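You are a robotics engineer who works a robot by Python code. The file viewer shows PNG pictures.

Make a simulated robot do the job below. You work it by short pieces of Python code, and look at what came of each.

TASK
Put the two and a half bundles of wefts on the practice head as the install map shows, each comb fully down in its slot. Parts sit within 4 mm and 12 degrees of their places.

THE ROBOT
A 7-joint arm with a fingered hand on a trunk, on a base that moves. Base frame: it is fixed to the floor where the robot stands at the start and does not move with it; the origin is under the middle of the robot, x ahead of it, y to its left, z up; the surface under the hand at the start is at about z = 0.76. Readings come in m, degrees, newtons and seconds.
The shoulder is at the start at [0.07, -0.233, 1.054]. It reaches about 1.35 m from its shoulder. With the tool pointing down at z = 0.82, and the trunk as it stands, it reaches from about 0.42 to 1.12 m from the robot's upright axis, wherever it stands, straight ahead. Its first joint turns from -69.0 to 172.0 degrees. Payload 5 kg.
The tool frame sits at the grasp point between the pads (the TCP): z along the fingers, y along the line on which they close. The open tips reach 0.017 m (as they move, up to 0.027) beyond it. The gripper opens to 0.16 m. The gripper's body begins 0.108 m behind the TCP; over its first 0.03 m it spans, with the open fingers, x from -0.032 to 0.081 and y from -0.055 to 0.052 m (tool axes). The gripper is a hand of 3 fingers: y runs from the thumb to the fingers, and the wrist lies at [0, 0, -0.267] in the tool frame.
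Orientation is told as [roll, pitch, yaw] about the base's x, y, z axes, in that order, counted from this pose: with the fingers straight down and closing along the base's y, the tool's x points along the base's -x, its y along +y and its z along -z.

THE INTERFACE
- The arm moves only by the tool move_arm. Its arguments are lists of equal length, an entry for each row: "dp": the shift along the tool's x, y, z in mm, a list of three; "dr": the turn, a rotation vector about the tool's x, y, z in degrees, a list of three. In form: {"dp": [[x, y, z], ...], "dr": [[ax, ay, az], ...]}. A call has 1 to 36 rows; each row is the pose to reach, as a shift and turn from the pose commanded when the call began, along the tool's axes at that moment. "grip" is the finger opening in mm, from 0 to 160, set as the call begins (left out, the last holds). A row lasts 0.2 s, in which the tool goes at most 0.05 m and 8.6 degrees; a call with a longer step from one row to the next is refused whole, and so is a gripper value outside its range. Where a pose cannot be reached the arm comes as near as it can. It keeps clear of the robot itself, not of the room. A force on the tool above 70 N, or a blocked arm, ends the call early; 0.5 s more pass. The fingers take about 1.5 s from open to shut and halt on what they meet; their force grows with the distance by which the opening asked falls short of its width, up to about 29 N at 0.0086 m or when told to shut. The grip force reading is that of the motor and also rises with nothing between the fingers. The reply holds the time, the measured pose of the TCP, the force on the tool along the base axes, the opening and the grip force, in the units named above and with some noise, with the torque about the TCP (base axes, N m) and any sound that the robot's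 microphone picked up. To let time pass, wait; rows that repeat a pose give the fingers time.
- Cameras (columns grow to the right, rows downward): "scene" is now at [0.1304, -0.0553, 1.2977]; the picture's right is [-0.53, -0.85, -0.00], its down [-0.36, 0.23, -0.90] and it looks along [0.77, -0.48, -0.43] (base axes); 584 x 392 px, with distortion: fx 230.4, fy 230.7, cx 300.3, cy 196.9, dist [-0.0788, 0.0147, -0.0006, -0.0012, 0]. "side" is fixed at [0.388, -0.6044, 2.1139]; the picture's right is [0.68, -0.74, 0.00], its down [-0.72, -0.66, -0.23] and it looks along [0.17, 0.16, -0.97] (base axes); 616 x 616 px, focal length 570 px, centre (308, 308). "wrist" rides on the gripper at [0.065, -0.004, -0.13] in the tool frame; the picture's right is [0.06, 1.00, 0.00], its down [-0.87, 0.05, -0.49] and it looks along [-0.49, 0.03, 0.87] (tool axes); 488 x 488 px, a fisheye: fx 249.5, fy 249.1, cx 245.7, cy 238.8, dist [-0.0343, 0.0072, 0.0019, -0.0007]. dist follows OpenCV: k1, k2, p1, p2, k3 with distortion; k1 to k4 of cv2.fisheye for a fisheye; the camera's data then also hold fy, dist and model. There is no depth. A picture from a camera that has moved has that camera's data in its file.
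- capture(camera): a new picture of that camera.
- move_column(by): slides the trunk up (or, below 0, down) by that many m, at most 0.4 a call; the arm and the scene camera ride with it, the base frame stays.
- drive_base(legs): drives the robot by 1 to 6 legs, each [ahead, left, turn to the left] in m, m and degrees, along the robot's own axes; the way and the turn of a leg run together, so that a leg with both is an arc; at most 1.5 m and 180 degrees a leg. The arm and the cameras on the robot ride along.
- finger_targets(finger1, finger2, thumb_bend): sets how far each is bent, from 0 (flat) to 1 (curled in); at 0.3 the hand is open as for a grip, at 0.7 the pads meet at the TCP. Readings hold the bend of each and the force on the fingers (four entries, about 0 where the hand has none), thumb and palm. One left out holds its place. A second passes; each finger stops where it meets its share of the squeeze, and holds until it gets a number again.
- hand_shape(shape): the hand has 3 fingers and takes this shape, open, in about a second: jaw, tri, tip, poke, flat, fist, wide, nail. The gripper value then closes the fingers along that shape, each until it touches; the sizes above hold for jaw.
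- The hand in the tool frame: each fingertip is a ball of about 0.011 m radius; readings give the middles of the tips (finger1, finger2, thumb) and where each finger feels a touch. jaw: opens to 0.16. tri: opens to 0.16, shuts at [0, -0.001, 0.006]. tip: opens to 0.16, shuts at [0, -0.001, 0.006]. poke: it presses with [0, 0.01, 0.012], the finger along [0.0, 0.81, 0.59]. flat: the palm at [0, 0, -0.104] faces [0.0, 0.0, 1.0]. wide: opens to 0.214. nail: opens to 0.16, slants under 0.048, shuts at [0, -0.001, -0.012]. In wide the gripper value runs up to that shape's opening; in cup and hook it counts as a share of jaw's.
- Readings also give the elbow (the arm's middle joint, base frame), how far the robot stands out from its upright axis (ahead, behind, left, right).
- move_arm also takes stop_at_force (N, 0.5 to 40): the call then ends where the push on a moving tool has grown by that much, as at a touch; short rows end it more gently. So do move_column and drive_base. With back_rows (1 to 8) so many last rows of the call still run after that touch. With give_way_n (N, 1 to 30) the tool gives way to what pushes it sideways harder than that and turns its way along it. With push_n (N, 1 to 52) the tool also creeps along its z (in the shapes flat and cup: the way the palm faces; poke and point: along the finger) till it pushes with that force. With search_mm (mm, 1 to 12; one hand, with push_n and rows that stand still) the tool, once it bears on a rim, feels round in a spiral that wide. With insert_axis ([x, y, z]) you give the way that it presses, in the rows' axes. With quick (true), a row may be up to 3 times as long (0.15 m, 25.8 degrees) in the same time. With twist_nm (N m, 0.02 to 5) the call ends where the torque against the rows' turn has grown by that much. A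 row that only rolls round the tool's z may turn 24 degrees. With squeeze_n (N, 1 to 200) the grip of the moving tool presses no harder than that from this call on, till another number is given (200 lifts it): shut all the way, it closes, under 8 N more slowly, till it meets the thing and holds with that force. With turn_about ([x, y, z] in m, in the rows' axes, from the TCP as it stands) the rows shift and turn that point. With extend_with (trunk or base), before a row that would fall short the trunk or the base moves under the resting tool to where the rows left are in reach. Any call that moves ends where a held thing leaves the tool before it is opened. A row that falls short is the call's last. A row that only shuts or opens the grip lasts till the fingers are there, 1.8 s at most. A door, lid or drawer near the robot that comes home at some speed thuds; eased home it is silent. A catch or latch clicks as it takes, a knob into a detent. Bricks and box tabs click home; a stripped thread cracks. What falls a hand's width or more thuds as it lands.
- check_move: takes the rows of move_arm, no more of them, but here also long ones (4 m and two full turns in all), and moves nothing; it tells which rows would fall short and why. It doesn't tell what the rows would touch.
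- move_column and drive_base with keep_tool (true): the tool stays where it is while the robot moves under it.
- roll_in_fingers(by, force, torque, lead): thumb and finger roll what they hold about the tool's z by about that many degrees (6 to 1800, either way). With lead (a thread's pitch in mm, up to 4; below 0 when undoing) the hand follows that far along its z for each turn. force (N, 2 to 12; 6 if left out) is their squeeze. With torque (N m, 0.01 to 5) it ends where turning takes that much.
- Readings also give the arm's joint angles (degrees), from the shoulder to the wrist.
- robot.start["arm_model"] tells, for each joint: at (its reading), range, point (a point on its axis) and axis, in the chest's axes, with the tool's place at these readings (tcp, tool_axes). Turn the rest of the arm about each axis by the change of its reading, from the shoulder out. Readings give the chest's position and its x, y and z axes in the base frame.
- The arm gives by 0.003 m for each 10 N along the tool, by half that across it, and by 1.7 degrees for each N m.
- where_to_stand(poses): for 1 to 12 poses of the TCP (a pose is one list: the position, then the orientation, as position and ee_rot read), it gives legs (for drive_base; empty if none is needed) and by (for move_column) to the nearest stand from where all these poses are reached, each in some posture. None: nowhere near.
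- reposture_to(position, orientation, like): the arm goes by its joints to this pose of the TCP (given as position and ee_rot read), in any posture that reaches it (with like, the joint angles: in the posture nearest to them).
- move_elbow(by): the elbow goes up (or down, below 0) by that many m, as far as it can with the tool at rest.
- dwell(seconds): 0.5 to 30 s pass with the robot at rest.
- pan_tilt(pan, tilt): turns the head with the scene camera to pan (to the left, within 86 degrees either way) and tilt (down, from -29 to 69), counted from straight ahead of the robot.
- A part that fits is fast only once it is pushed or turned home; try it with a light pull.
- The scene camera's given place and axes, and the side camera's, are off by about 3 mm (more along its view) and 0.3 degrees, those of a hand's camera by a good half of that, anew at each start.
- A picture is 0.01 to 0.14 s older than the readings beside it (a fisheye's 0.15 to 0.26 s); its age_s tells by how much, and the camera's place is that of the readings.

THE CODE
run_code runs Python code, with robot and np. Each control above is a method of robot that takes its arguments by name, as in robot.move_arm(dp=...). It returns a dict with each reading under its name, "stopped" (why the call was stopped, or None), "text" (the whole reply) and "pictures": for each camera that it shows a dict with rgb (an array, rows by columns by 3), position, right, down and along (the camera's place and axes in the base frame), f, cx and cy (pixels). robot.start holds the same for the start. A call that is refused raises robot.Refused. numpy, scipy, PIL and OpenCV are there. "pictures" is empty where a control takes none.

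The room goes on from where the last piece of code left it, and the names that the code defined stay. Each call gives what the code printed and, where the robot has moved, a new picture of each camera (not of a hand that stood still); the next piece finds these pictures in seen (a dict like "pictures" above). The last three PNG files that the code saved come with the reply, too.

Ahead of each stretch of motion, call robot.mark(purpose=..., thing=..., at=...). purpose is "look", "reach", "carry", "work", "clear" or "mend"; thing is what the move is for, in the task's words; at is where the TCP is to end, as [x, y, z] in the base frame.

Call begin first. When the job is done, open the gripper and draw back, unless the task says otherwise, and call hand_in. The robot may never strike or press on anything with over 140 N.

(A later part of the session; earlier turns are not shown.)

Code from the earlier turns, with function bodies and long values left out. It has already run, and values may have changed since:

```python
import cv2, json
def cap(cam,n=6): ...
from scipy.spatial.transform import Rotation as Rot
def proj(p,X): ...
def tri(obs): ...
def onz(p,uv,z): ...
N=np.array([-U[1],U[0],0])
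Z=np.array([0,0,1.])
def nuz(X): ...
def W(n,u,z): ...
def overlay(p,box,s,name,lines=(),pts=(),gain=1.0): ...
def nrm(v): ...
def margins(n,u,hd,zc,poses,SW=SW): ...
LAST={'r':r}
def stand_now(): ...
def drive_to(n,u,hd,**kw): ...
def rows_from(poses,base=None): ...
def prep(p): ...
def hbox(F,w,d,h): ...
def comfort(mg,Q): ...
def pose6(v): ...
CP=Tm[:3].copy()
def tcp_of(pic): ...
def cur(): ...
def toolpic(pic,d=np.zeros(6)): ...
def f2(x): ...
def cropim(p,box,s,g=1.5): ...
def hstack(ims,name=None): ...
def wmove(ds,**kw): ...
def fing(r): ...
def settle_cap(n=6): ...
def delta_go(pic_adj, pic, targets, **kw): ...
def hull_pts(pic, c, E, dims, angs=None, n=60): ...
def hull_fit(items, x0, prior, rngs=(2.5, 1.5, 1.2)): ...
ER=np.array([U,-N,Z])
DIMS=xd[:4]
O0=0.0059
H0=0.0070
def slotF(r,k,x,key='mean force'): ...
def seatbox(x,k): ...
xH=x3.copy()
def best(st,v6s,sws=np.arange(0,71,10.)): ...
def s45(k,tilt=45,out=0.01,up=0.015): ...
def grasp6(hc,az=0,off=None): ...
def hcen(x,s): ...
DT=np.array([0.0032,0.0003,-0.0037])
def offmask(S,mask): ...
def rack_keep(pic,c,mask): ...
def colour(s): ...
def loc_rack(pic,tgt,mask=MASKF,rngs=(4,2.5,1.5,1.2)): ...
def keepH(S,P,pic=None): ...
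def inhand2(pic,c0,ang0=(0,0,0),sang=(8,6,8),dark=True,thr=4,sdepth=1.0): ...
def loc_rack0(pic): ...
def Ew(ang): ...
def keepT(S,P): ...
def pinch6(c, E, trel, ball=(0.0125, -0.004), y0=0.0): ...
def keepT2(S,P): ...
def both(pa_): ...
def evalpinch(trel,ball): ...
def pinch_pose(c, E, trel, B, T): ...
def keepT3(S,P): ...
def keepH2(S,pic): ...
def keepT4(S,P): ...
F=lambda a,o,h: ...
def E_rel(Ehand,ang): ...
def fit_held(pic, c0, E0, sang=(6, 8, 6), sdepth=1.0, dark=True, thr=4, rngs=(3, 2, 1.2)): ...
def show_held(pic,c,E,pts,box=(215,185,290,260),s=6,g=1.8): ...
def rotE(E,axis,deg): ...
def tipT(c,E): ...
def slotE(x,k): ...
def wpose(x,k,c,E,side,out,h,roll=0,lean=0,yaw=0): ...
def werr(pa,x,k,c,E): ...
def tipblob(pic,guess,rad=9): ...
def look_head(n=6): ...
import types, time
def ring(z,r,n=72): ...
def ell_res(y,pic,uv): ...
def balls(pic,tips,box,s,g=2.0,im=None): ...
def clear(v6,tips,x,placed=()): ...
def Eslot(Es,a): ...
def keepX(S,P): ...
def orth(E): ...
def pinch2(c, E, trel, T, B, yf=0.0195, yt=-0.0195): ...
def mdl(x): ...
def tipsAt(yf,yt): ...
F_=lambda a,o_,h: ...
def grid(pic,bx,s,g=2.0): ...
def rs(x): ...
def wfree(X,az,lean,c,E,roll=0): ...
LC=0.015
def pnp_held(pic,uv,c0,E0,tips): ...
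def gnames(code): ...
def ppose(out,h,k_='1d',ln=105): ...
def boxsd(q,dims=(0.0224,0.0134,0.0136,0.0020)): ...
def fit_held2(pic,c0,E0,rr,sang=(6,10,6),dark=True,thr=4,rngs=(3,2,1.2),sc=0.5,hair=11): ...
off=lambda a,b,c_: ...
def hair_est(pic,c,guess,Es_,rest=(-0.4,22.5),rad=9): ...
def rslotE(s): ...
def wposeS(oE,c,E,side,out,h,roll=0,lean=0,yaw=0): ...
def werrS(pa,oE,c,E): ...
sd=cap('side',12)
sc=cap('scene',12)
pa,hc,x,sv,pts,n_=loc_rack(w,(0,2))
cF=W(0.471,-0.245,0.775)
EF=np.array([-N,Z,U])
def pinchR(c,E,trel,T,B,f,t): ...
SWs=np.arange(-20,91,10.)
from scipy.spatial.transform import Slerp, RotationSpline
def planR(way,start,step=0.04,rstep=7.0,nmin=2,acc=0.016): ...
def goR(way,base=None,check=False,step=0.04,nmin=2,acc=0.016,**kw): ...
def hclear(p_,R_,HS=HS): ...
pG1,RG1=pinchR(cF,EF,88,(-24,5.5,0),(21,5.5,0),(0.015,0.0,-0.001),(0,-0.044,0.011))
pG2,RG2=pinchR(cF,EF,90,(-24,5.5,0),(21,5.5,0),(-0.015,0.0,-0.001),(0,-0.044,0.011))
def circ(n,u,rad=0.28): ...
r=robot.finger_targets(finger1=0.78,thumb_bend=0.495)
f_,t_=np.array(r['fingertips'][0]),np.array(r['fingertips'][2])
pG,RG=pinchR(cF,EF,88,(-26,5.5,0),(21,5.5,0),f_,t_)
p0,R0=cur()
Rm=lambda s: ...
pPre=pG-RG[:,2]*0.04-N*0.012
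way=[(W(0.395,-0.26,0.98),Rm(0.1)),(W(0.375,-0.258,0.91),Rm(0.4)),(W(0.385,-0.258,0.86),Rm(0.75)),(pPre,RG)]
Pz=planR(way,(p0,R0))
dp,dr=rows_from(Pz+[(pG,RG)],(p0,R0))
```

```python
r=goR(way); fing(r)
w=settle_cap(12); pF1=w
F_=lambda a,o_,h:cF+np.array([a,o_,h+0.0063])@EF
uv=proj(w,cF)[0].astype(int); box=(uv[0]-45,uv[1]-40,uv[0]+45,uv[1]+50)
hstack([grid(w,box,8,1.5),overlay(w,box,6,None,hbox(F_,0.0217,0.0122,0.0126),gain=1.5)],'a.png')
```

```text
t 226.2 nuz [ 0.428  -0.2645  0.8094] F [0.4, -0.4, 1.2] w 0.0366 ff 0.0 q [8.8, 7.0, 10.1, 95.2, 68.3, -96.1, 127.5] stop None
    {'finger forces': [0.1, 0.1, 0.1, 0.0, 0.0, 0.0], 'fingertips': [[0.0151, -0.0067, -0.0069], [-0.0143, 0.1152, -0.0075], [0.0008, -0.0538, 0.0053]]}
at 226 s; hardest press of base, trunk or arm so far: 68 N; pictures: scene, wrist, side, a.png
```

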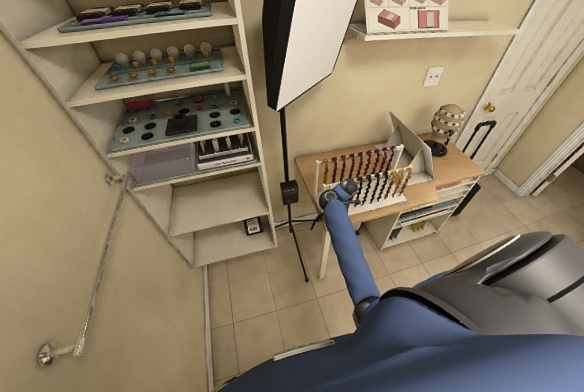

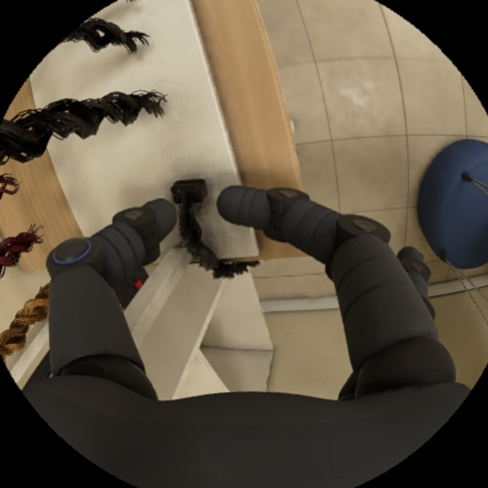

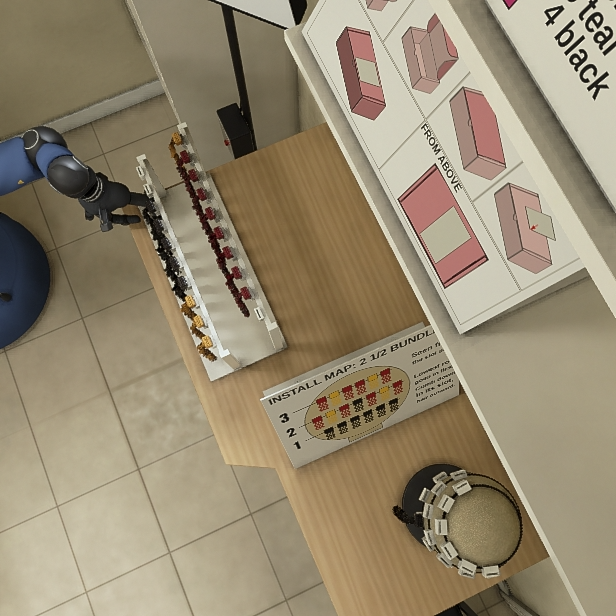

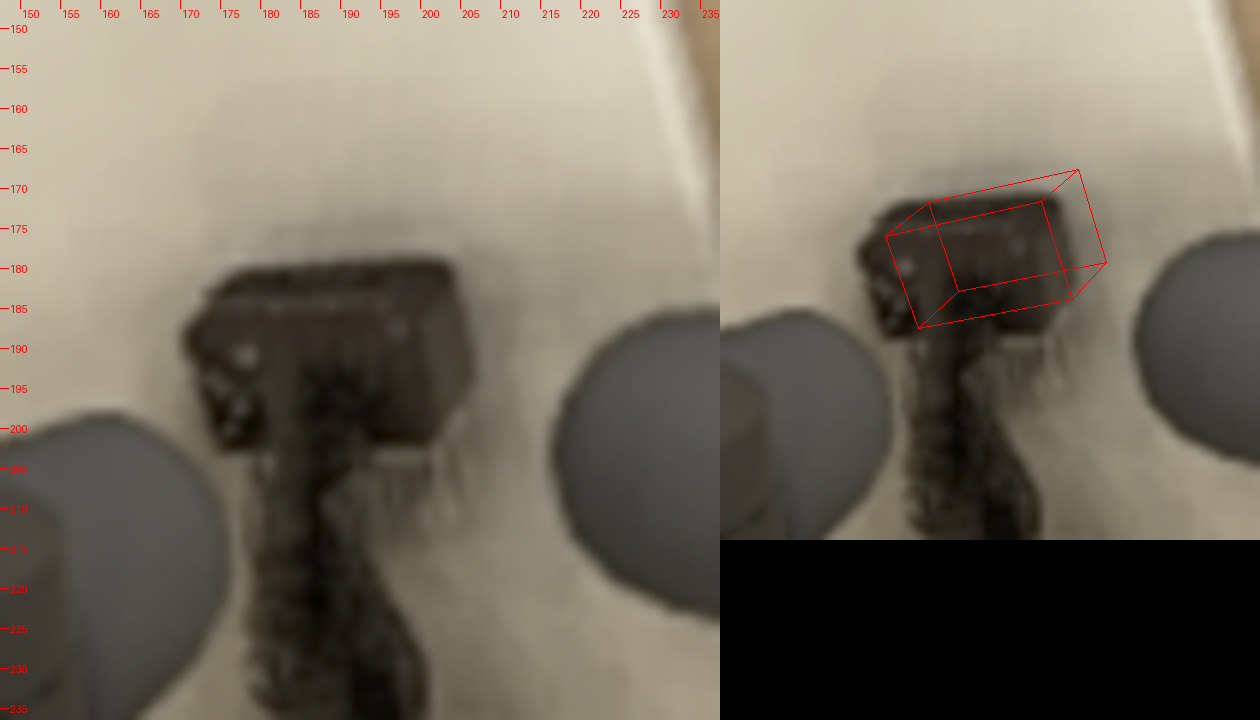

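```python
def fit_free(pic,c0,E0,keep,sang=(6,8,12),zs=None,dark=True,extra=()):
    Ef=lambda a:E0@Rot.from_rotvec(np.radians(-a[0]*E0[1]+a[1]*E0[0]+a[2]*E0[2])).as_matrix().T
    items=[(prep(pic),lambda x:hull_pts(pic,c0+x[:3]*1e-3,Ef(x[3:]),DIMS),keep,6,dark)]
    x,f,Ms=hull_fit(items,np.zeros(6),lambda x:np.r_[x[:2]/8,x[2]/(zs or 8),x[3:]/np.array(sang)],rngs=(4,3,2,1.2))
    print(x.round(1),np.std(f.fun).round(2),len(Ms[0]),np.sqrt(np.diag(np.linalg.inv(f.jac.T@f.jac))).round(1)); return c0+x[:3]*1e-3,Ef(x[3:]),Ms[0]
c0=np.ravel(onz(w,(188,190.5),0.775)); E0=rotE(EF,Z,-9)
keepF=lambda S,P:~((S[:,1]>197)&(S[:,0]>176)&(S[:,0]<196))
for sg in (-9,9):
    c_,E_,pts=fit_free(w,c0,rotE(EF,Z,sg),keepF,sang=(12,6,3)); print(nuz(c_),nuz(E_).round(2).tolist())
    if sg==-9: cA,EA,ptsA=c_,E_,pts
t_=tri([(pa,(194.3,294.3)),(w,proj(w,cA)[0])]); print('tri',t_ if not isinstance(t_,tuple) else (nuz(t_[0]),t_[1:]))
F_=lambda a,o_,h:cA+np.array([a,o_,h+0.0063])@EA
overlay(w,box,7,'a.png',hbox(F_,0.0217,0.0122,0.0126),gain=1.5)
```

```text
[-5.2  0.3  7.4 -0.9  7.8 -0.2] 0.6 64 [0.4 0.1 0.6 0.7 1.2 1.4]
[ 0.4714 -0.2443  0.7824] [[-0.99, -0.14, 0.01], [0.02, -0.13, 0.99], [-0.14, 0.98, 0.14]]
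[-5.2  0.3  7.4 17.2  7.8 -1.3] 0.62 64 [0.4 0.1 0.6 0.7 1.3 1.4]
[ 0.4714 -0.2443  0.7824] [[-0.99, -0.14, 0.0], [0.02, -0.14, 0.99], [-0.14, 0.98, 0.14]]
tri (array([ 0.4723, -0.2453,  0.78  ]), (array([ 1.1214, -1.0616,  0.7112,  0.2341]),))
at 226 s; hardest press of base, trunk or arm so far: 68 N; pictures: a.png
```

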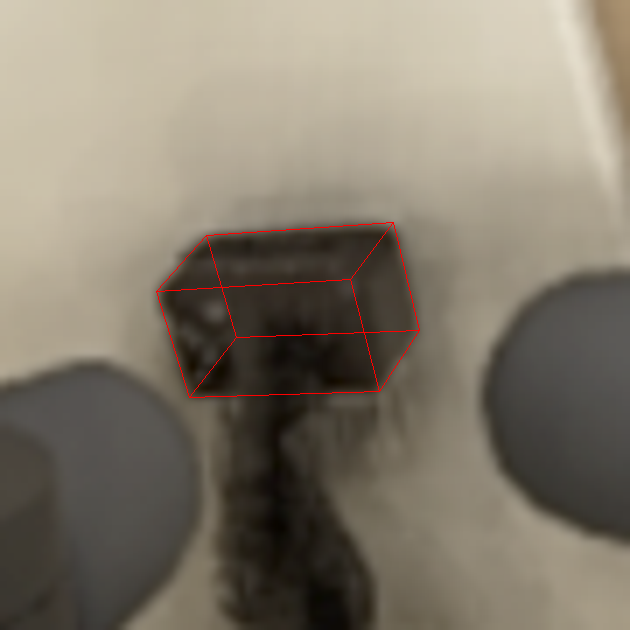

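```python
cF,EF=cA,EA; f_,t_=np.array(r['fingertips'][0]),np.array(r['fingertips'][2])
pG,RG=pinchR(cF,EF,84,(-26.3,3.5,0.5),(21,3.5,0.5),f_,t_); print(nuz(RG[:,2]).round(2),hclear(pG,RG))
base=tcp_of(w); way=[(pG+Z*0.016,RG),(pG,RG)]
for p_,R_ in planR(way,base,0.01,acc=0.01): print([(EF@(p_+R_@(t+DT)-cF)*1e3).round(1) for t in (f_,t_)],min(v_[0] for k_,v_ in hclear(p_,R_).items() if k_!='table'))
r=goR(way,base=base,step=0.01,acc=0.01,stop_at_force=6,squeeze_n=8); fing(r)
w=settle_cap(12); pF2=w; p,R=tcp_of(w)
uv=proj(w,cF)[0].astype(int); box=(uv[0]-55,uv[1]-35,uv[0]+55,uv[1]+45)
keepF=lambda S,P:~((S[:,1]>uv[1]+6)&(np.abs(S[:,0]-uv[0]+2)<12))
c_,E_,pts=fit_free(w,cF,EF,keepF,sang=(3,3,3)); print([(E_@(p+R@(t+DT)-c_)*1e3).round(1) for t in (f_,t_)])
F_=lambda a,o_,h:c_+np.array([a,o_,h+0.0063])@E_
overlay(w,box,7,'a.png',hbox(F_,0.0217,0.0122,0.0126),gain=1.5)
```

```text
[ 0.22  0.1  -0.97] {'bar': (22, 11), 'hdrs': (56, 11), 'post': (6, 10), 'hair': (32, 10), 'bhair': (26, 5), 'table': (1, 0)}
[array([41.3, 35. , 10. ]), array([-9.1, 35. ,  4.1])] 27
[array([33.6, 31.7,  7.2]), array([-17.1,  31.7,   4. ])] 18
[array([27. , 26.2,  4.4]), array([-23.7,  26.2,   3.5])] 9
[array([24.5, 17.3,  2.4]), array([-26.2,  17.3,   2.4])] 6
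[array([24.4,  7.4,  1. ]), array([-26.3,   7.4,   1. ])] 6
[array([24.4,  3.5,  0.5]), array([-26.3,   3.5,   0.5])] 6
t 228.8 nuz [ 0.4519 -0.266   0.7753] F [-0.4, -1.2, 0.1] w 0.0366 ff 0.0 q [11.1, 2.0, 12.8, 90.2, 64.8, -84.2, 134.5] stop None
    {'finger forces': [0.0, 0.1, 0.0, 0.0, 0.1, 0.0], 'fingertips': [[0.0151, -0.0067, -0.0069], [-0.0143, 0.1152, -0.0075], [0.0008, -0.0538, 0.0053]]}
[-0.6  0.7 -0.5  0.5  1.   1. ] 0.66 72 [0.3 0.1 0.5 0.7 0.9 1.3]
[array([23.5,  4. ,  0.8]), array([-27.2,   3.4,   0.1])]
at 229 s; hardest press of base, trunk or arm so far: 68 N; pictures: scene, wrist, side, a.png
```

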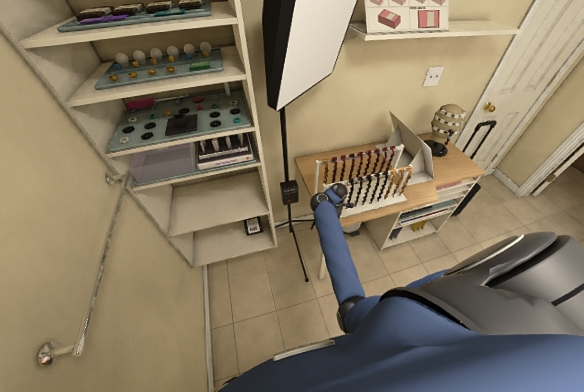

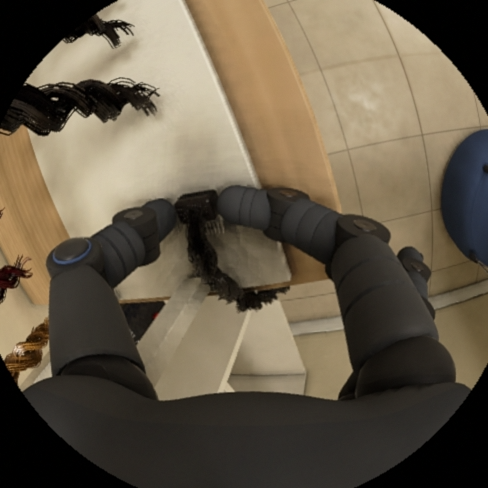

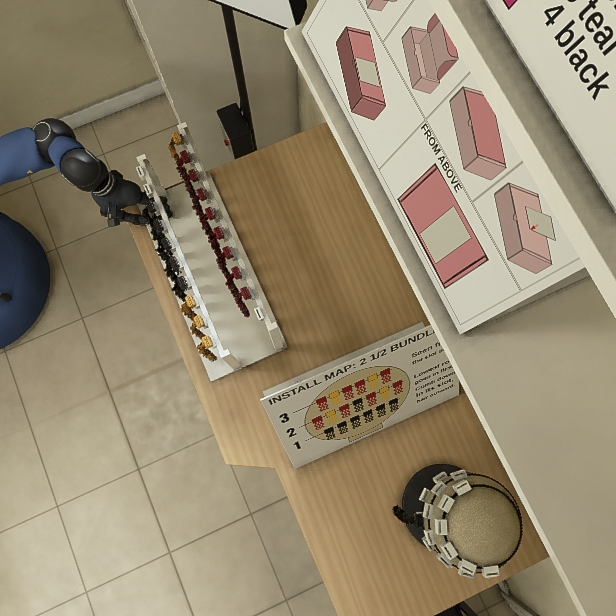

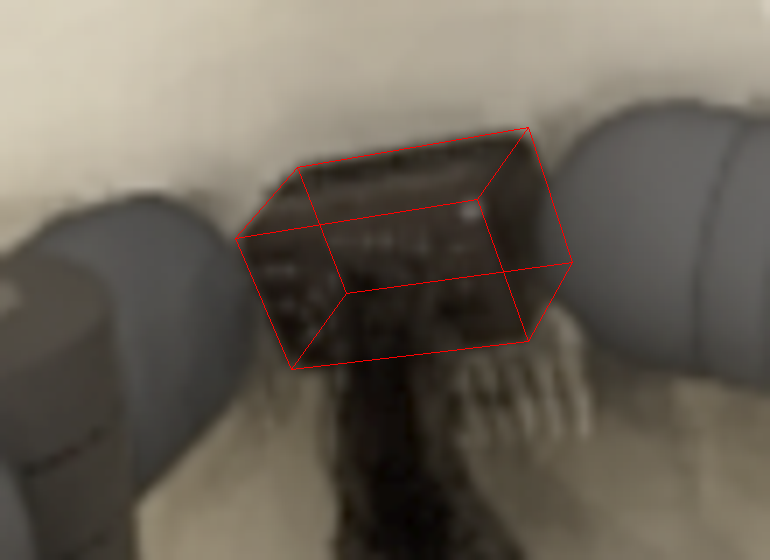

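```python
cF,EF=c_,E_
d=np.array([-1.2,0.7,0])*1e-3@EF; r=wmove([d])
r=robot.finger_targets(thumb_bend=0.54); LAST['r']=r; fing(r)
r=robot.finger_targets(finger1=0.85); LAST['r']=r
print({k_:r.get(k_) for k_ in ('wrist_force','touch','finger forces','fingertips','bend','stopped')})
w=settle_cap(12); p,R=tcp_of(w); f_,t_=np.array(r['fingertips'][0]),np.array(r['fingertips'][2]); print(np.linalg.norm(f_-t_))
c_,E_,pts=fit_free(w,cF,EF,keepF,sang=(5,5,5)); print([(E_@(p+R@(t+DT)-c_)*1e3).round(1) for t in (f_,t_)])
F_=lambda a,o_,h:c_+np.array([a,o_,h+0.0063])@E_
overlay(w,box,7,'a.png',hbox(F_,0.0217,0.0122,0.0126),gain=1.5)
```

```text
t 229.3 nuz [ 0.4529 -0.2662  0.7754] F [0.7, 0.3, -0.3] w 0.0366 ff 0.2 q [11.2, 2.0, 12.8, 90.2, 64.8, -84.3, 134.5] stop None
    {'finger forces': [4.0, 0.0, 0.0, 0.0, 4.7, 0.0], 'fingertips': [[0.015, -0.004, -0.0049], [-0.0143, 0.1152, -0.0075], [0.0001, -0.0431, 0.0045]]}
{'wrist_force': [-0.3, -0.1, 1.2], 'touch': [[0.009, -0.0126, 0.0021], None, [0.0032, -0.0372, 0.0013]], 'finger forces': [3.5, 0.0, 0.0, 0.1, 4.1, 0.0], 'fingertips': [[0.0154, -0.0059, -0.0065], [-0.0143, 0.1152, -0.0075], [0.0004, -0.0453, 0.0048]], 'bend': [0.78, 0.1, 0.53], 'stopped': None}
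0.04364687846799585
[-1.   1.3  1.   1.5  1.2  5.5] 0.6 58 [0.4 0.1 0.6 0.7 1.2 1.7]
[array([21. ,  5.5,  1.3]), array([-22.1,   0.4,  -3.3])]
at 232 s; hardest press of base, trunk or arm so far: 68 N; pictures: scene, wrist, side, a.png
```

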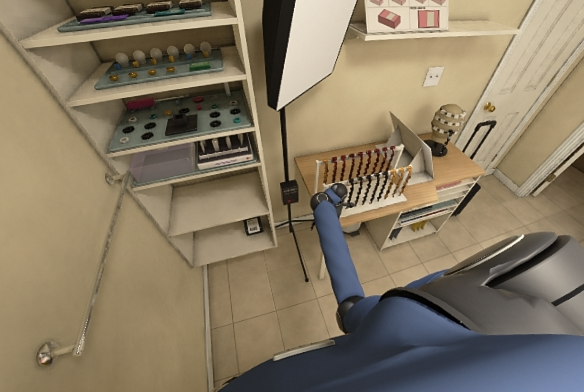

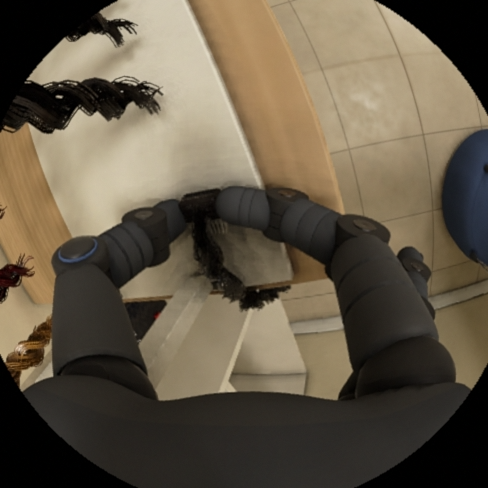

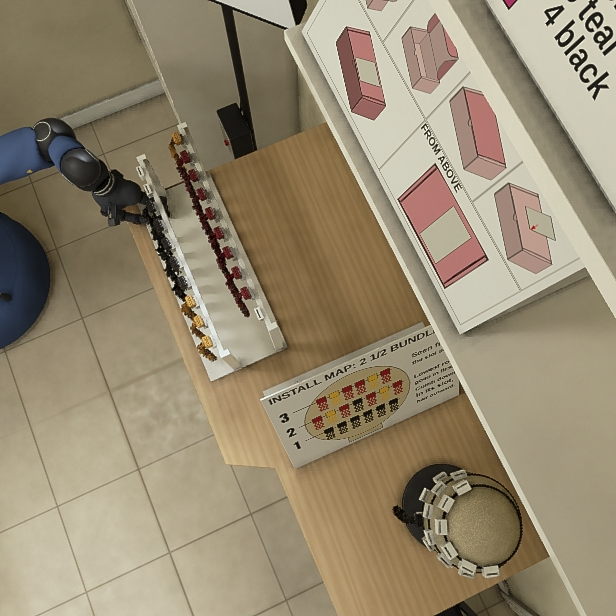

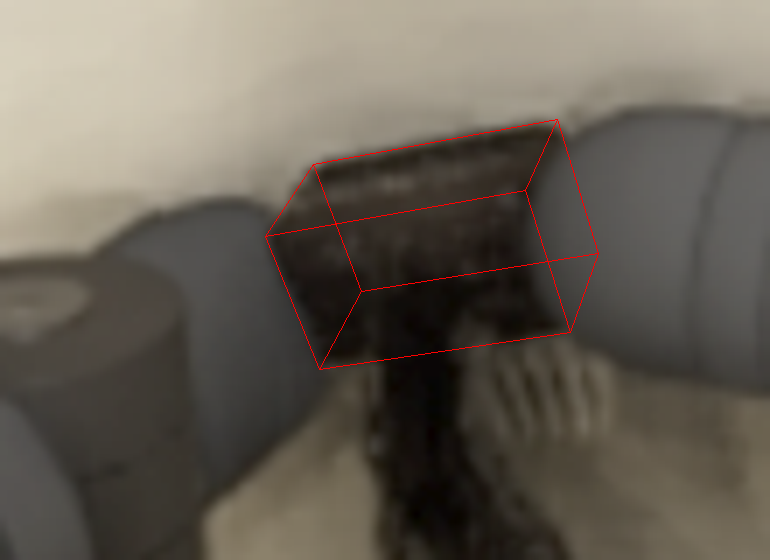

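```python
cH=R.T@(c_-p); EH=E_@R
r=wmove([Z*0.003,Z*0.009-N*0.002,Z*0.016-N*0.008,Z*0.02-N*0.012]); fing(r)
w=settle_cap(10); p,R=tcp_of(w); f_,t_=np.array(r['fingertips'][0]),np.array(r['fingertips'][2]); print(np.linalg.norm(f_-t_))
c_,E_,pts=fit_free(w,p+R@cH,EH@R.T,keepF,sang=(5,5,5)); print([(E_@(p+R@(t+DT)-c_)*1e3).round(1) for t in (f_,t_)])
F_=lambda a,o_,h:c_+np.array([a,o_,h+0.0063])@E_
overlay(w,box,6,'a.png',hbox(F_,0.0217,0.0122,0.0126),gain=1.5)
```

```text
t 232.9 nuz [ 0.4404 -0.2674  0.7954] F [0.1, 0.9, 0.2] w 0.0286 ff 4.4 q [9.2, 6.6, 6.8, 93.3, 69.5, -89.1, 136.2] stop None
    {'finger forces': [4.7, 0.0, 0.1, 0.1, 4.6, 0.0], 'fingertips': [[0.0152, -0.0051, -0.0062], [-0.0143, 0.1152, -0.0075], [0.0, -0.044, 0.0068]]}
0.043740713300082334
[-0.8  1.  -1.1  0.4  1.4  1.7] 0.84 57 [0.4 0.1 0.7 0.7 1.6 1.6]
[array([20.2,  6.6,  1.8]), array([-22.4,  -1.4,  -3.9])]
at 234 s; hardest press of base, trunk or arm so far: 68 N; pictures: scene, wrist, side, a.png
```

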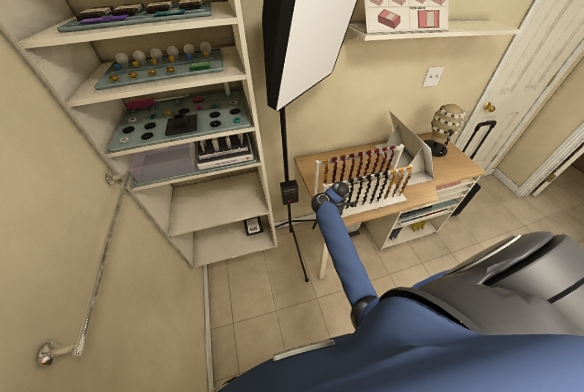

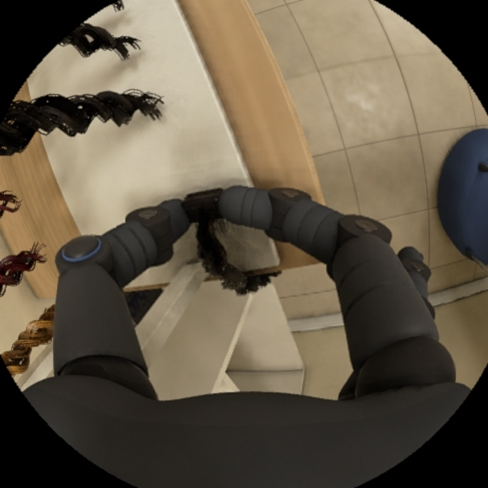

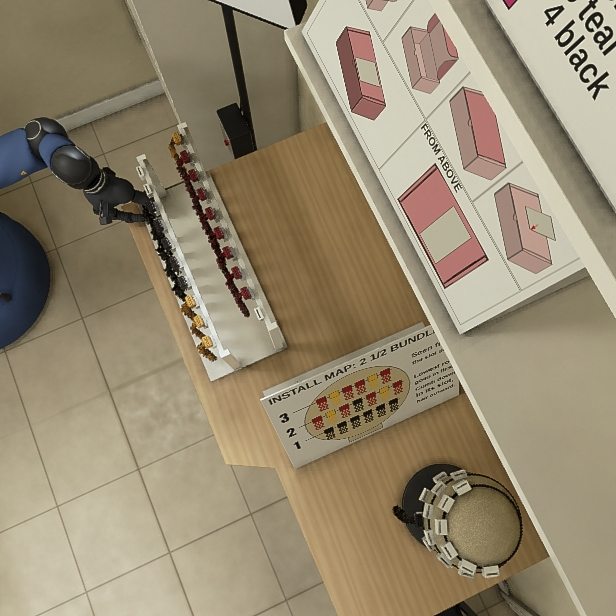

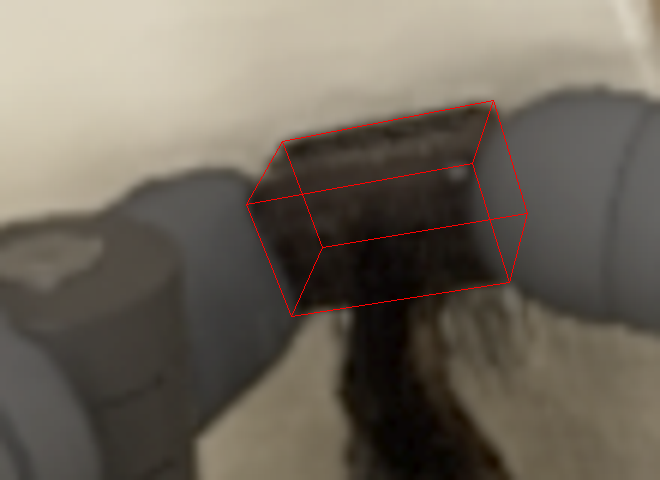

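```python
cH=R.T@(c_-p); EH=E_@R
oE=rslotE((0,0))
vR=wposeS(oE,cH,EH,0,25,10,0,3); vI=wposeS(oE,cH,EH,0,0,-15,0,0); print(vR.round(3),vI.round(3))
p0,R0=cur(); pR,RR=pose6(vR); Rm=lambda s:Slerp([0,1],Rot.from_matrix([R0,RR]))(s).as_matrix()
way=[(W(0.40,-0.266,0.825),Rm(0.08)),(W(0.385,-0.262,0.88),Rm(0.4)),(W(0.405,-0.255,0.97),Rm(0.8)),(pR,RR)]
Pz=planR(way,(p0,R0)); print([min(v_[0] for v_ in hclear(*a).values()) for a in Pz])
dp,dr=rows_from(Pz+[pose6(vI)],(p0,R0)); print(robot.check_move(dp=dp,dr=dr)['text'])
Q,mg,_,_=margins(*stand_now(),Pz[::4]+[pose6(vI)],SWs); print(comfort(mg,Q).round())
for nm,uv in [('post top FL',(175,188)),('post top FR',(186,191)),('post top BL',(178,174)),('post BR',(189,177))]: pass
```

```text
[ 0.459 -0.253  0.989  5.891 85.15  15.61 ] [ 0.484 -0.253  0.965  5.925 82.166 15.92 ]
[22, 28, 30, 29, 31, 35, 41, 48, 49, 49, 49, 49, 48, 47, 46, 46, 40, 20, -2, -11, -11]
every row is in reach
fingertips at the last pose, as now bent (base frame): [[0.539, 0.044, 0.983], [0.498, -0.057, 0.922], [0.564, 0.08, 0.977]]
[[ -2.  -3.   0.   0.  -3.  -1.   2.   5.  10.  14.  19.  24.]
 [ -6.  -1.   5.   7.  -2.   5.   8.  12.  16.  20.  23.  27.]
 [-11.  -5.   2.   9.  16.  14.   6.  -2.  -6.   3.  14.  16.]
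 [-14.  -8.  -2.   5.  12.  19.  23.  19.  15.  11.   6.   2.]
 [-14.  -9.  -4.   2.   9.  15.  22.  28.  28.  24.  21.  17.]
 [ -8.  -5.  -0.   5.  11.  17.  24.  31.  35.  30.  26.  22.]
 [ -6.  -4.   1.   7.  13.  19.  26.  32.  33.  28.  24.  19.]]
at 234 s; hardest press of base, trunk or arm so far: 68 N; pictures: scene, wrist, side
```

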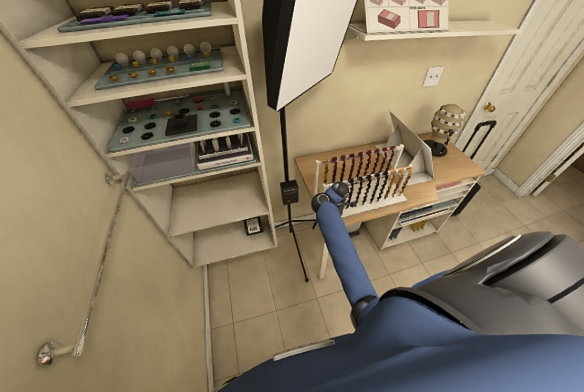

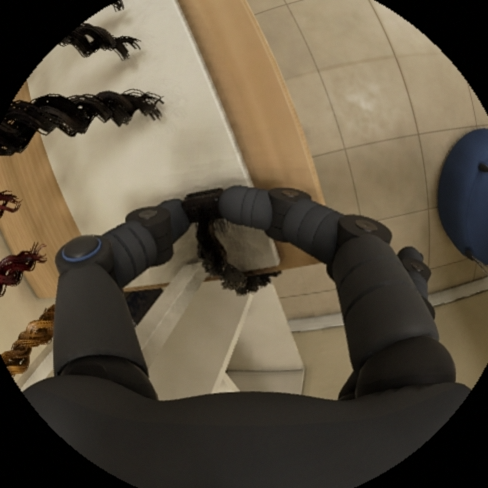

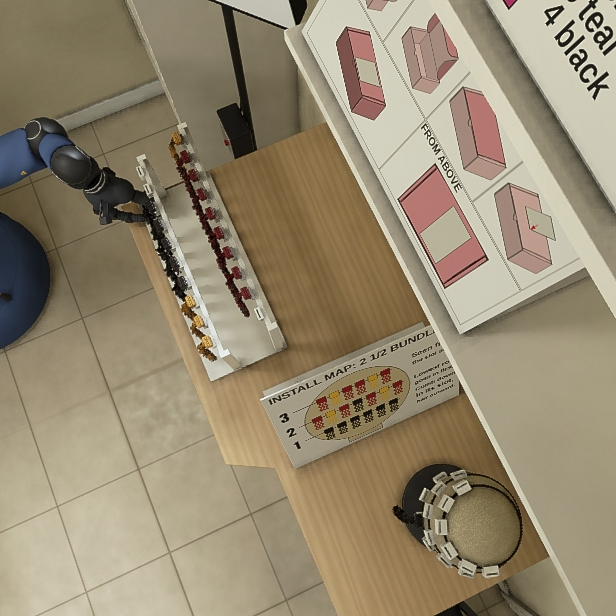

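```python
robot.mark(purpose='mend',thing='black weft back into the rack',at=[float(x) for x in pose6(vI)[0]])
r=robot.finger_targets(finger2=0.22); LAST['r']=r; fing(r)
assert min(r['finger forces'][0],r['finger forces'][4])>2.5
vR=wposeS(oE,cH,EH,0,32,10,0,3); pR,RR=pose6(vR); way[-1]=(pR,RR)
r=goR(way,step=0.035); fing(r)
time.sleep(1.5); w=settle_cap(10)
box=(150,165,270,275); show_held(w,cH,EH,np.zeros((0,2)),box=box,s=7).save('a.png')
```

```text
{'finger forces': [3.3, 0.0, 0.0, 0.0, 3.3, 0.0], 'fingertips': [[0.0145, -0.0068, -0.0082], [-0.0146, 0.1008, 0.0014], [-0.0007, -0.0465, 0.006]]}
t 240.5 nuz [ 0.4524 -0.2536  0.9871] F [-0.1, 0.5, -0.3] w 0.029 ff 3.3 q [-21.0, 23.0, 10.4, 110.7, -1.4, -7.2, 131.0] stop None
    {'finger forces': [3.2, 0.0, 0.1, 0.0, 3.2, 0.0], 'fingertips': [[0.0145, -0.0068, -0.0082], [-0.0146, 0.1008, 0.0014], [-0.0007, -0.0465, 0.006]]}
at 242 s; hardest press of base, trunk or arm so far: 68 N; pictures: scene, wrist, side, a.png
```

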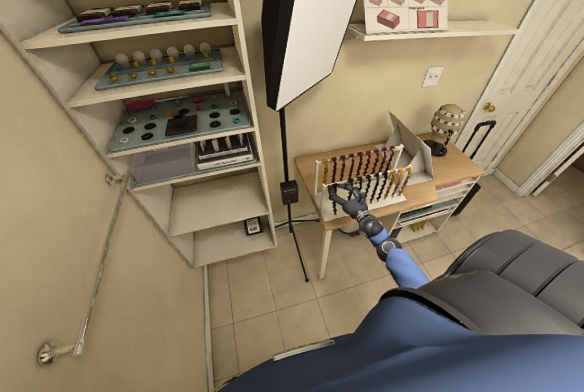

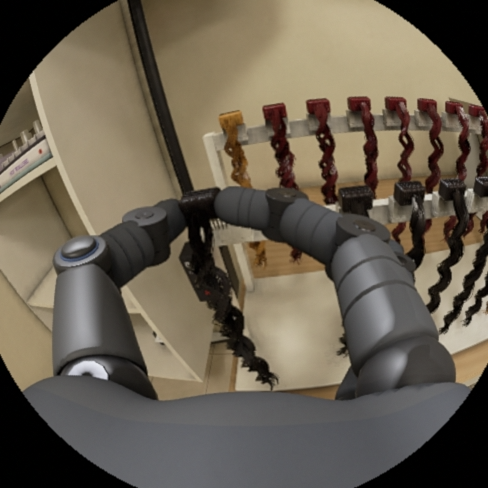

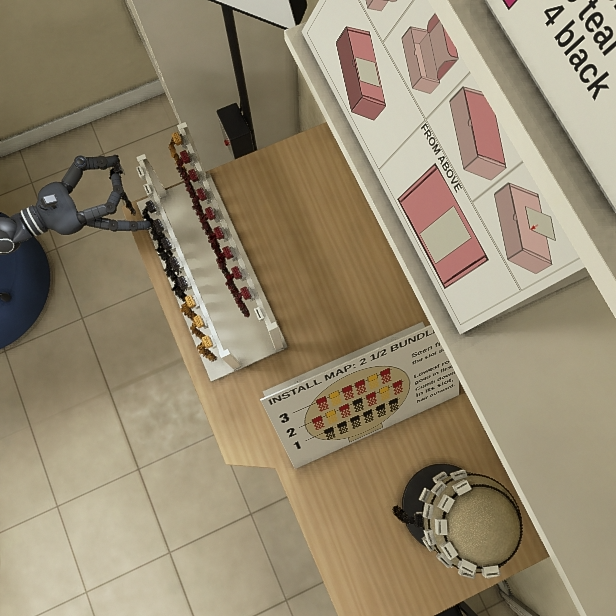

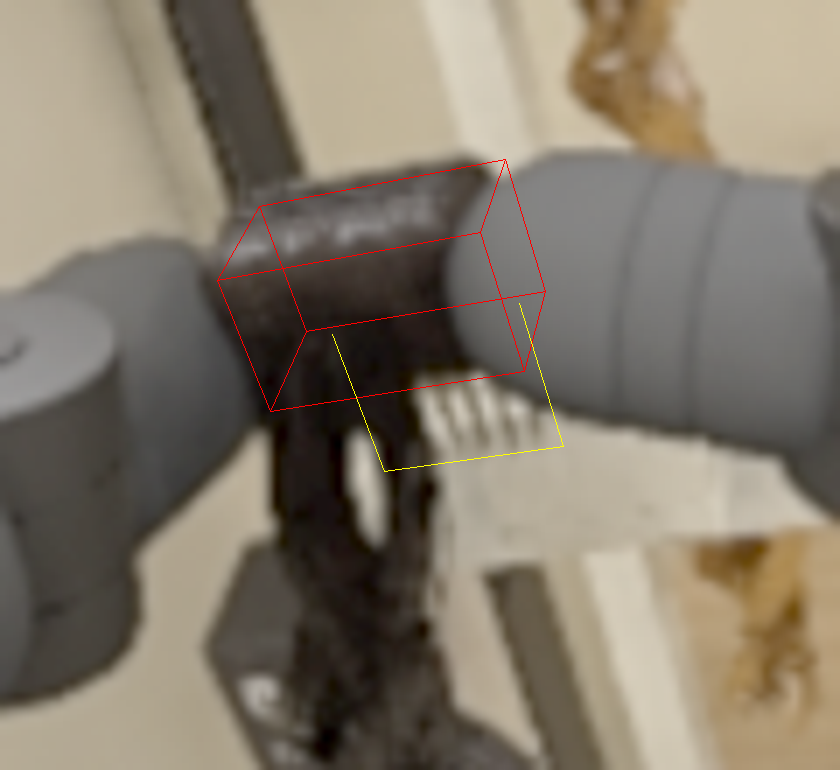

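```python
M1=np.zeros((488,488),np.uint8)
for poly in ([(176,184),(300,183),(340,205),(390,215),(422,248),(470,385),(335,400),(328,268),(262,238),(213,225),(176,230)],[(50,230),(180,190),(215,215),(290,395),(50,400)],[(0,375),(488,375),(488,488),(0,488)]): cv2.fillPoly(M1,[np.array(poly)],1)
pa,hc,x,sv,pts,n_=loc_rack(w,(0,2),mask=M1); print(x.round(1),sv,n_)
def fit_held3(pic,c0,E0,rr,fi=1,sang=(5,6,5),sdepth=1.0,dark=True,thr=4,rngs=(3,2,1.2),hair=11):
    tp=toolpic(pic); img=prep(pic); B=[np.array(rr['fingertips'][i])+DT for i in (fi,2)]
    Ef=lambda a:E0@Rot.from_rotvec(np.radians(-a[0]*E0[1]+a[1]*E0[0]+a[2]*E0[2])).as_matrix().T
    hp=proj(tp,[c0+np.array([0,o_,h])@E0 for o_,h in [(.009,-.002),(.012,-.003),(.015,-.008),(.017,-.015),(.017,-.024)]])
    def keep(S,P):
        ok=np.linalg.norm(S[:,None,:2]-hp,axis=2).min(1)>hair
        for X,rb in zip(B,(0.0108,0.0115)): q=proj(tp,X)[0]; ok&=np.hypot(S[:,0]-q[0],S[:,1]-q[1])>rb*249/np.linalg.norm(X-CP)+1
        return ok
    x0=np.r_[c0*1e3,0,0,0]; vd=nrm(c0-CP)
    x,f,Ms=hull_fit([(img,lambda x:hull_pts(tp,x[:3]*1e-3,Ef(x[3:]),DIMS),keep,thr,dark)],x0,lambda x:np.r_[(x[:3]-x0[:3])@vd/sdepth,(x[:3]-x0[:3])/3,x[3:]/np.array(sang)],rngs=rngs)
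    c,E=x[:3]*1e-3,Ef(x[3:]); print('  held',c.round(4),x[3:].round(1),'sd',round(np.std(f.fun),2),len(Ms[0]),'balls',[(E@(X-c)*1e3).round(1) for X in B]); return c,E,Ms[0]
c2,E2,pts=fit_held3(pa,cH+[-0.0005,-0.002,-0.001],EH,r,fi=0,sang=(3,3,3)); print(werrS(pa,oE,c2,E2))
def rlines(s):
    o_,E_=rslotE(s); F=lambda a,b,h:o_+np.array([a,b,h])@E_; w_,o2,h,sl,sw=xH[12:17]
    q=[F(-w_/2,o2,0),F(w_/2,o2,0),F(w_/2,o2,-h),F(-w_/2,o2,-h)]; L_=[(q[i],q[(i+1)%4]) for i in range(4)]
    q=[F(-sl/2,-sw/2,0),F(sl/2,-sw/2,0),F(sl/2,sw/2,0),F(-sl/2,sw/2,0)]; return L_+[(q[i],q[(i+1)%4],(0,255,255)) for i in range(4)]
box=(170,175,280,260)
hstack([show_held(pa,c2,E2,pts,box=box,s=6,g=1.2),overlay(pa,box,6,None,rlines((0,0))+rlines((0,1)),gain=0.8)],'a.png')
```

```text
[ 2.  -0.5  3.2 -0.1  0.4  0.3 -0.2  0.4  0. ] 0.8589914986093218 8
  held [ 0.0138 -0.0246 -0.0046] [-1.6  7.1 -1.1] sd 1.32 39 balls [array([19.2,  5.1, -0.1]), array([-24.6,  -2.5,  -5.5])]
[-3.  31.6 13.5 -1.8  9.5 -1. ]
at 242 s; hardest press of base, trunk or arm so far: 68 N; pictures: a.png
```

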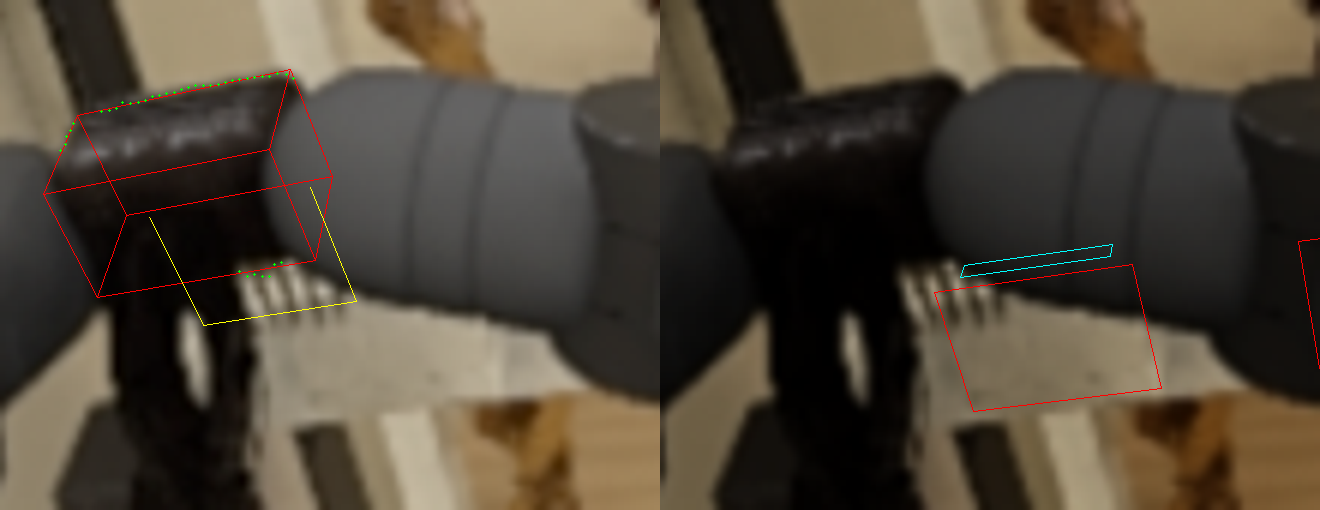

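```python
w=cap('wrist',24); grid(w,(195,205,245,245),18,1.0).save('a.png')
tp=toolpic(w)
for c_,E_ in ((c2,E2),(cH+[-0.0005,-0.002,-0.001],EH)): print(proj(tp,[c_+np.array([a,-O0,-H0-LC])@E_ for a in np.linspace(-0.0081,0.0081,7)]).round(1).tolist())
```

```text
[[203.9, 228.7], [207.9, 228.1], [211.9, 227.5], [215.9, 226.8], [220.0, 226.2], [224.1, 225.5], [228.3, 224.9]]
[[201.7, 233.0], [205.7, 232.5], [209.7, 231.9], [213.7, 231.4], [217.8, 230.8], [221.9, 230.2], [226.1, 229.6]]
at 242 s; hardest press of base, trunk or arm so far: 68 N; pictures: a.png
```

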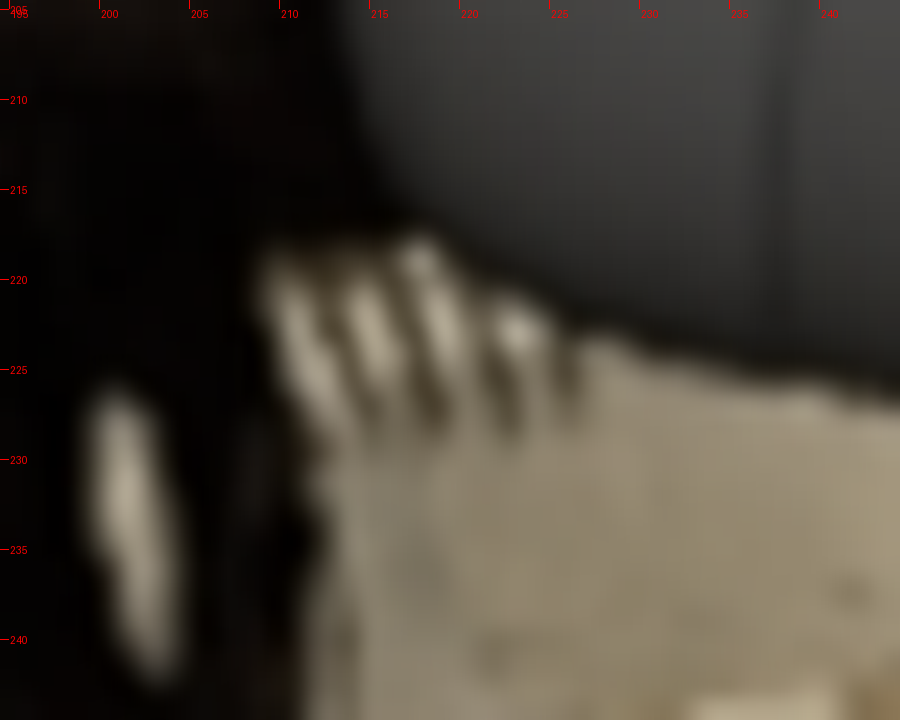

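```python
cH=0.7*(cH+[-0.0005,-0.002,-0.001])+0.3*c2; EH=orth(0.7*EH+0.3*E2); print(werrS(pa,oE,cH,EH))
vs=[wposeS(oE,cH,EH,*a) for a in [(-1.5,12,-1,10,9),(-1.5,3.0,-2,10,9)]]
r=delta_go(pa,None,vs,step=0.01,acc=0.008); fing(r)
w=settle_cap(16); pa,hc,x,sv,pts,n_=loc_rack(w,(0,2),mask=M1); print(x.round(1),sv,n_,werrS(pa,oE,cH,EH))
box=(170,175,280,260)
hstack([show_held(pa,cH,EH,np.zeros((0,2)),box=box,s=6,g=1.2),overlay(pa,box,6,None,rlines((0,0))+rlines((0,1)),gain=1.2)],'a.png')
```

```text
[-4.5 31.9 11.5 -0.7  4.5 -0.2]
t 243.5 nuz [ 0.4813 -0.2516  0.971 ] F [-1.0, 0.6, 0.1] w 0.0292 ff 3.3 q [-17.2, 20.9, 10.4, 103.5, -2.0, 2.6, 137.9] stop None
    {'finger forces': [3.4, 0.1, 0.0, 0.0, 3.1, 0.1], 'fingertips': [[0.0145, -0.0068, -0.0082], [-0.0146, 0.1008, 0.0014], [-0.0007, -0.0465, 0.006]]}
[ 0.2 -1.2  2.5  0.1  0.   0.7 -0.6  2.1  2.4] 1.3856446949733352 6 [-2.2  3.6 -0.4  9.9  9.4  0.2]
at 244 s; hardest press of base, trunk or arm so far: 68 N; pictures: scene, wrist, side, a.png
```

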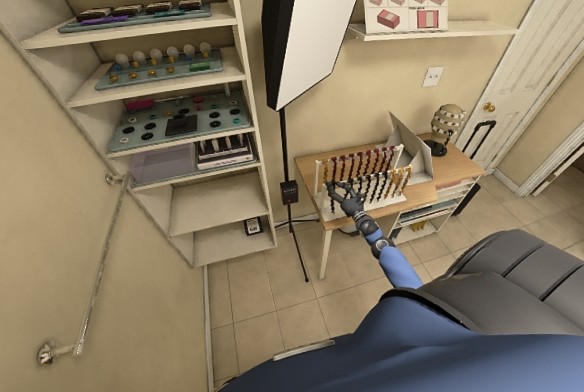

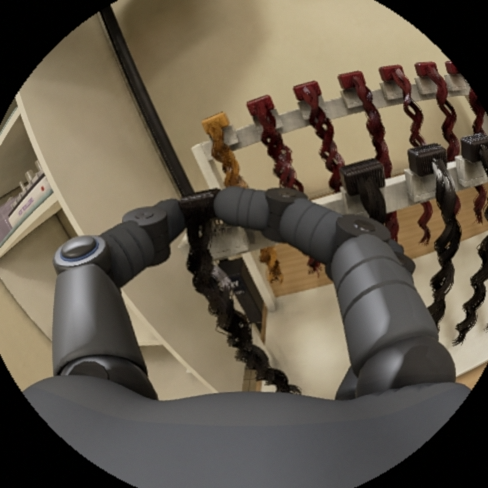

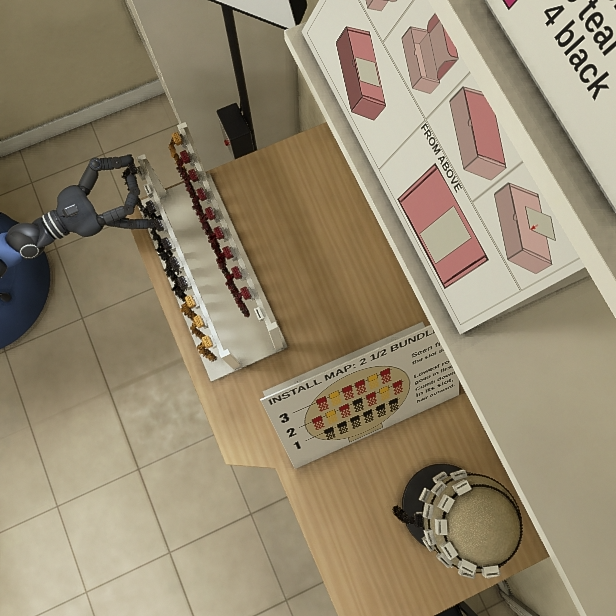

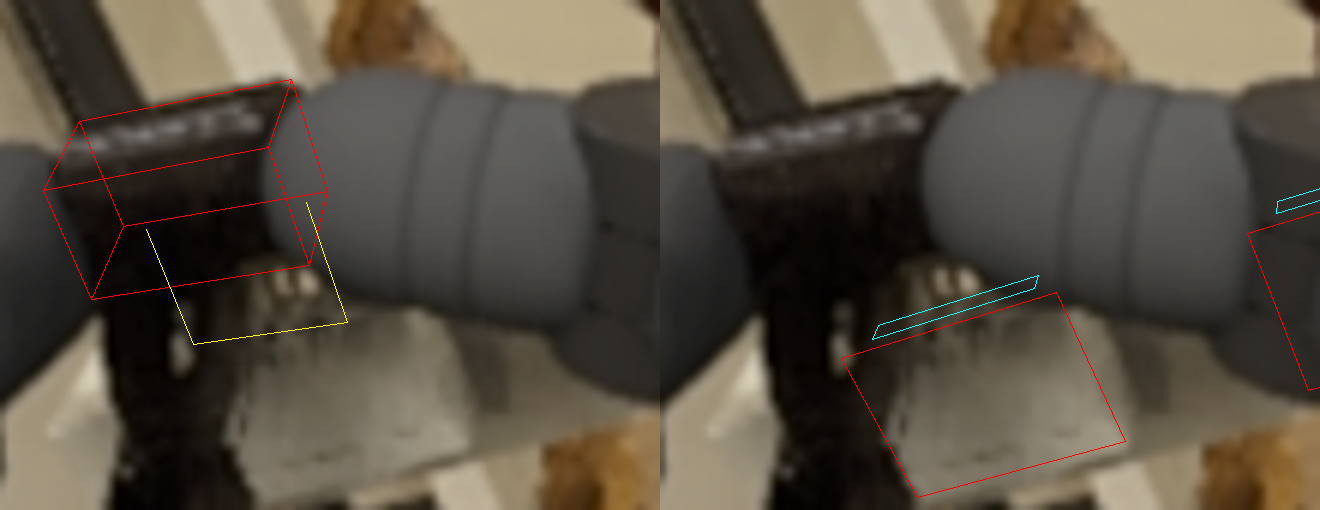

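```python
w=cap('wrist',30); bx=(195,205,255,262)
a=w['rgb'].astype(float); a=np.clip((a-25)*1.9,0,255).astype(np.uint8); w2_=dict(w); w2_['rgb']=a
im=grid(w2_,bx,13,1.2); hstack([im,cropim(w,(320,130,460,270),4,1.4)],'a.png')
print(proj(pa,[oE[0]+np.array(a)@ER for a in [(0.0125,0.0041,0),(0.0125,0.0041,-0.0188),(0.0096,0,0)]]).round(1))
print(proj(toolpic(w),[cH+np.array([a,-O0,-H0-LC])@EH for a in np.linspace(-0.0081,0.0081,7)]).round(1).tolist())
```

```text
[[235.5 223.2]
 [247.  248.1]
 [232.2 221.4]]
[[202.4, 231.8], [206.3, 231.2], [210.3, 230.6], [214.4, 230.0], [218.5, 229.5], [222.6, 228.9], [226.8, 228.3]]
at 244 s; hardest press of base, trunk or arm so far: 68 N; pictures: a.png
```

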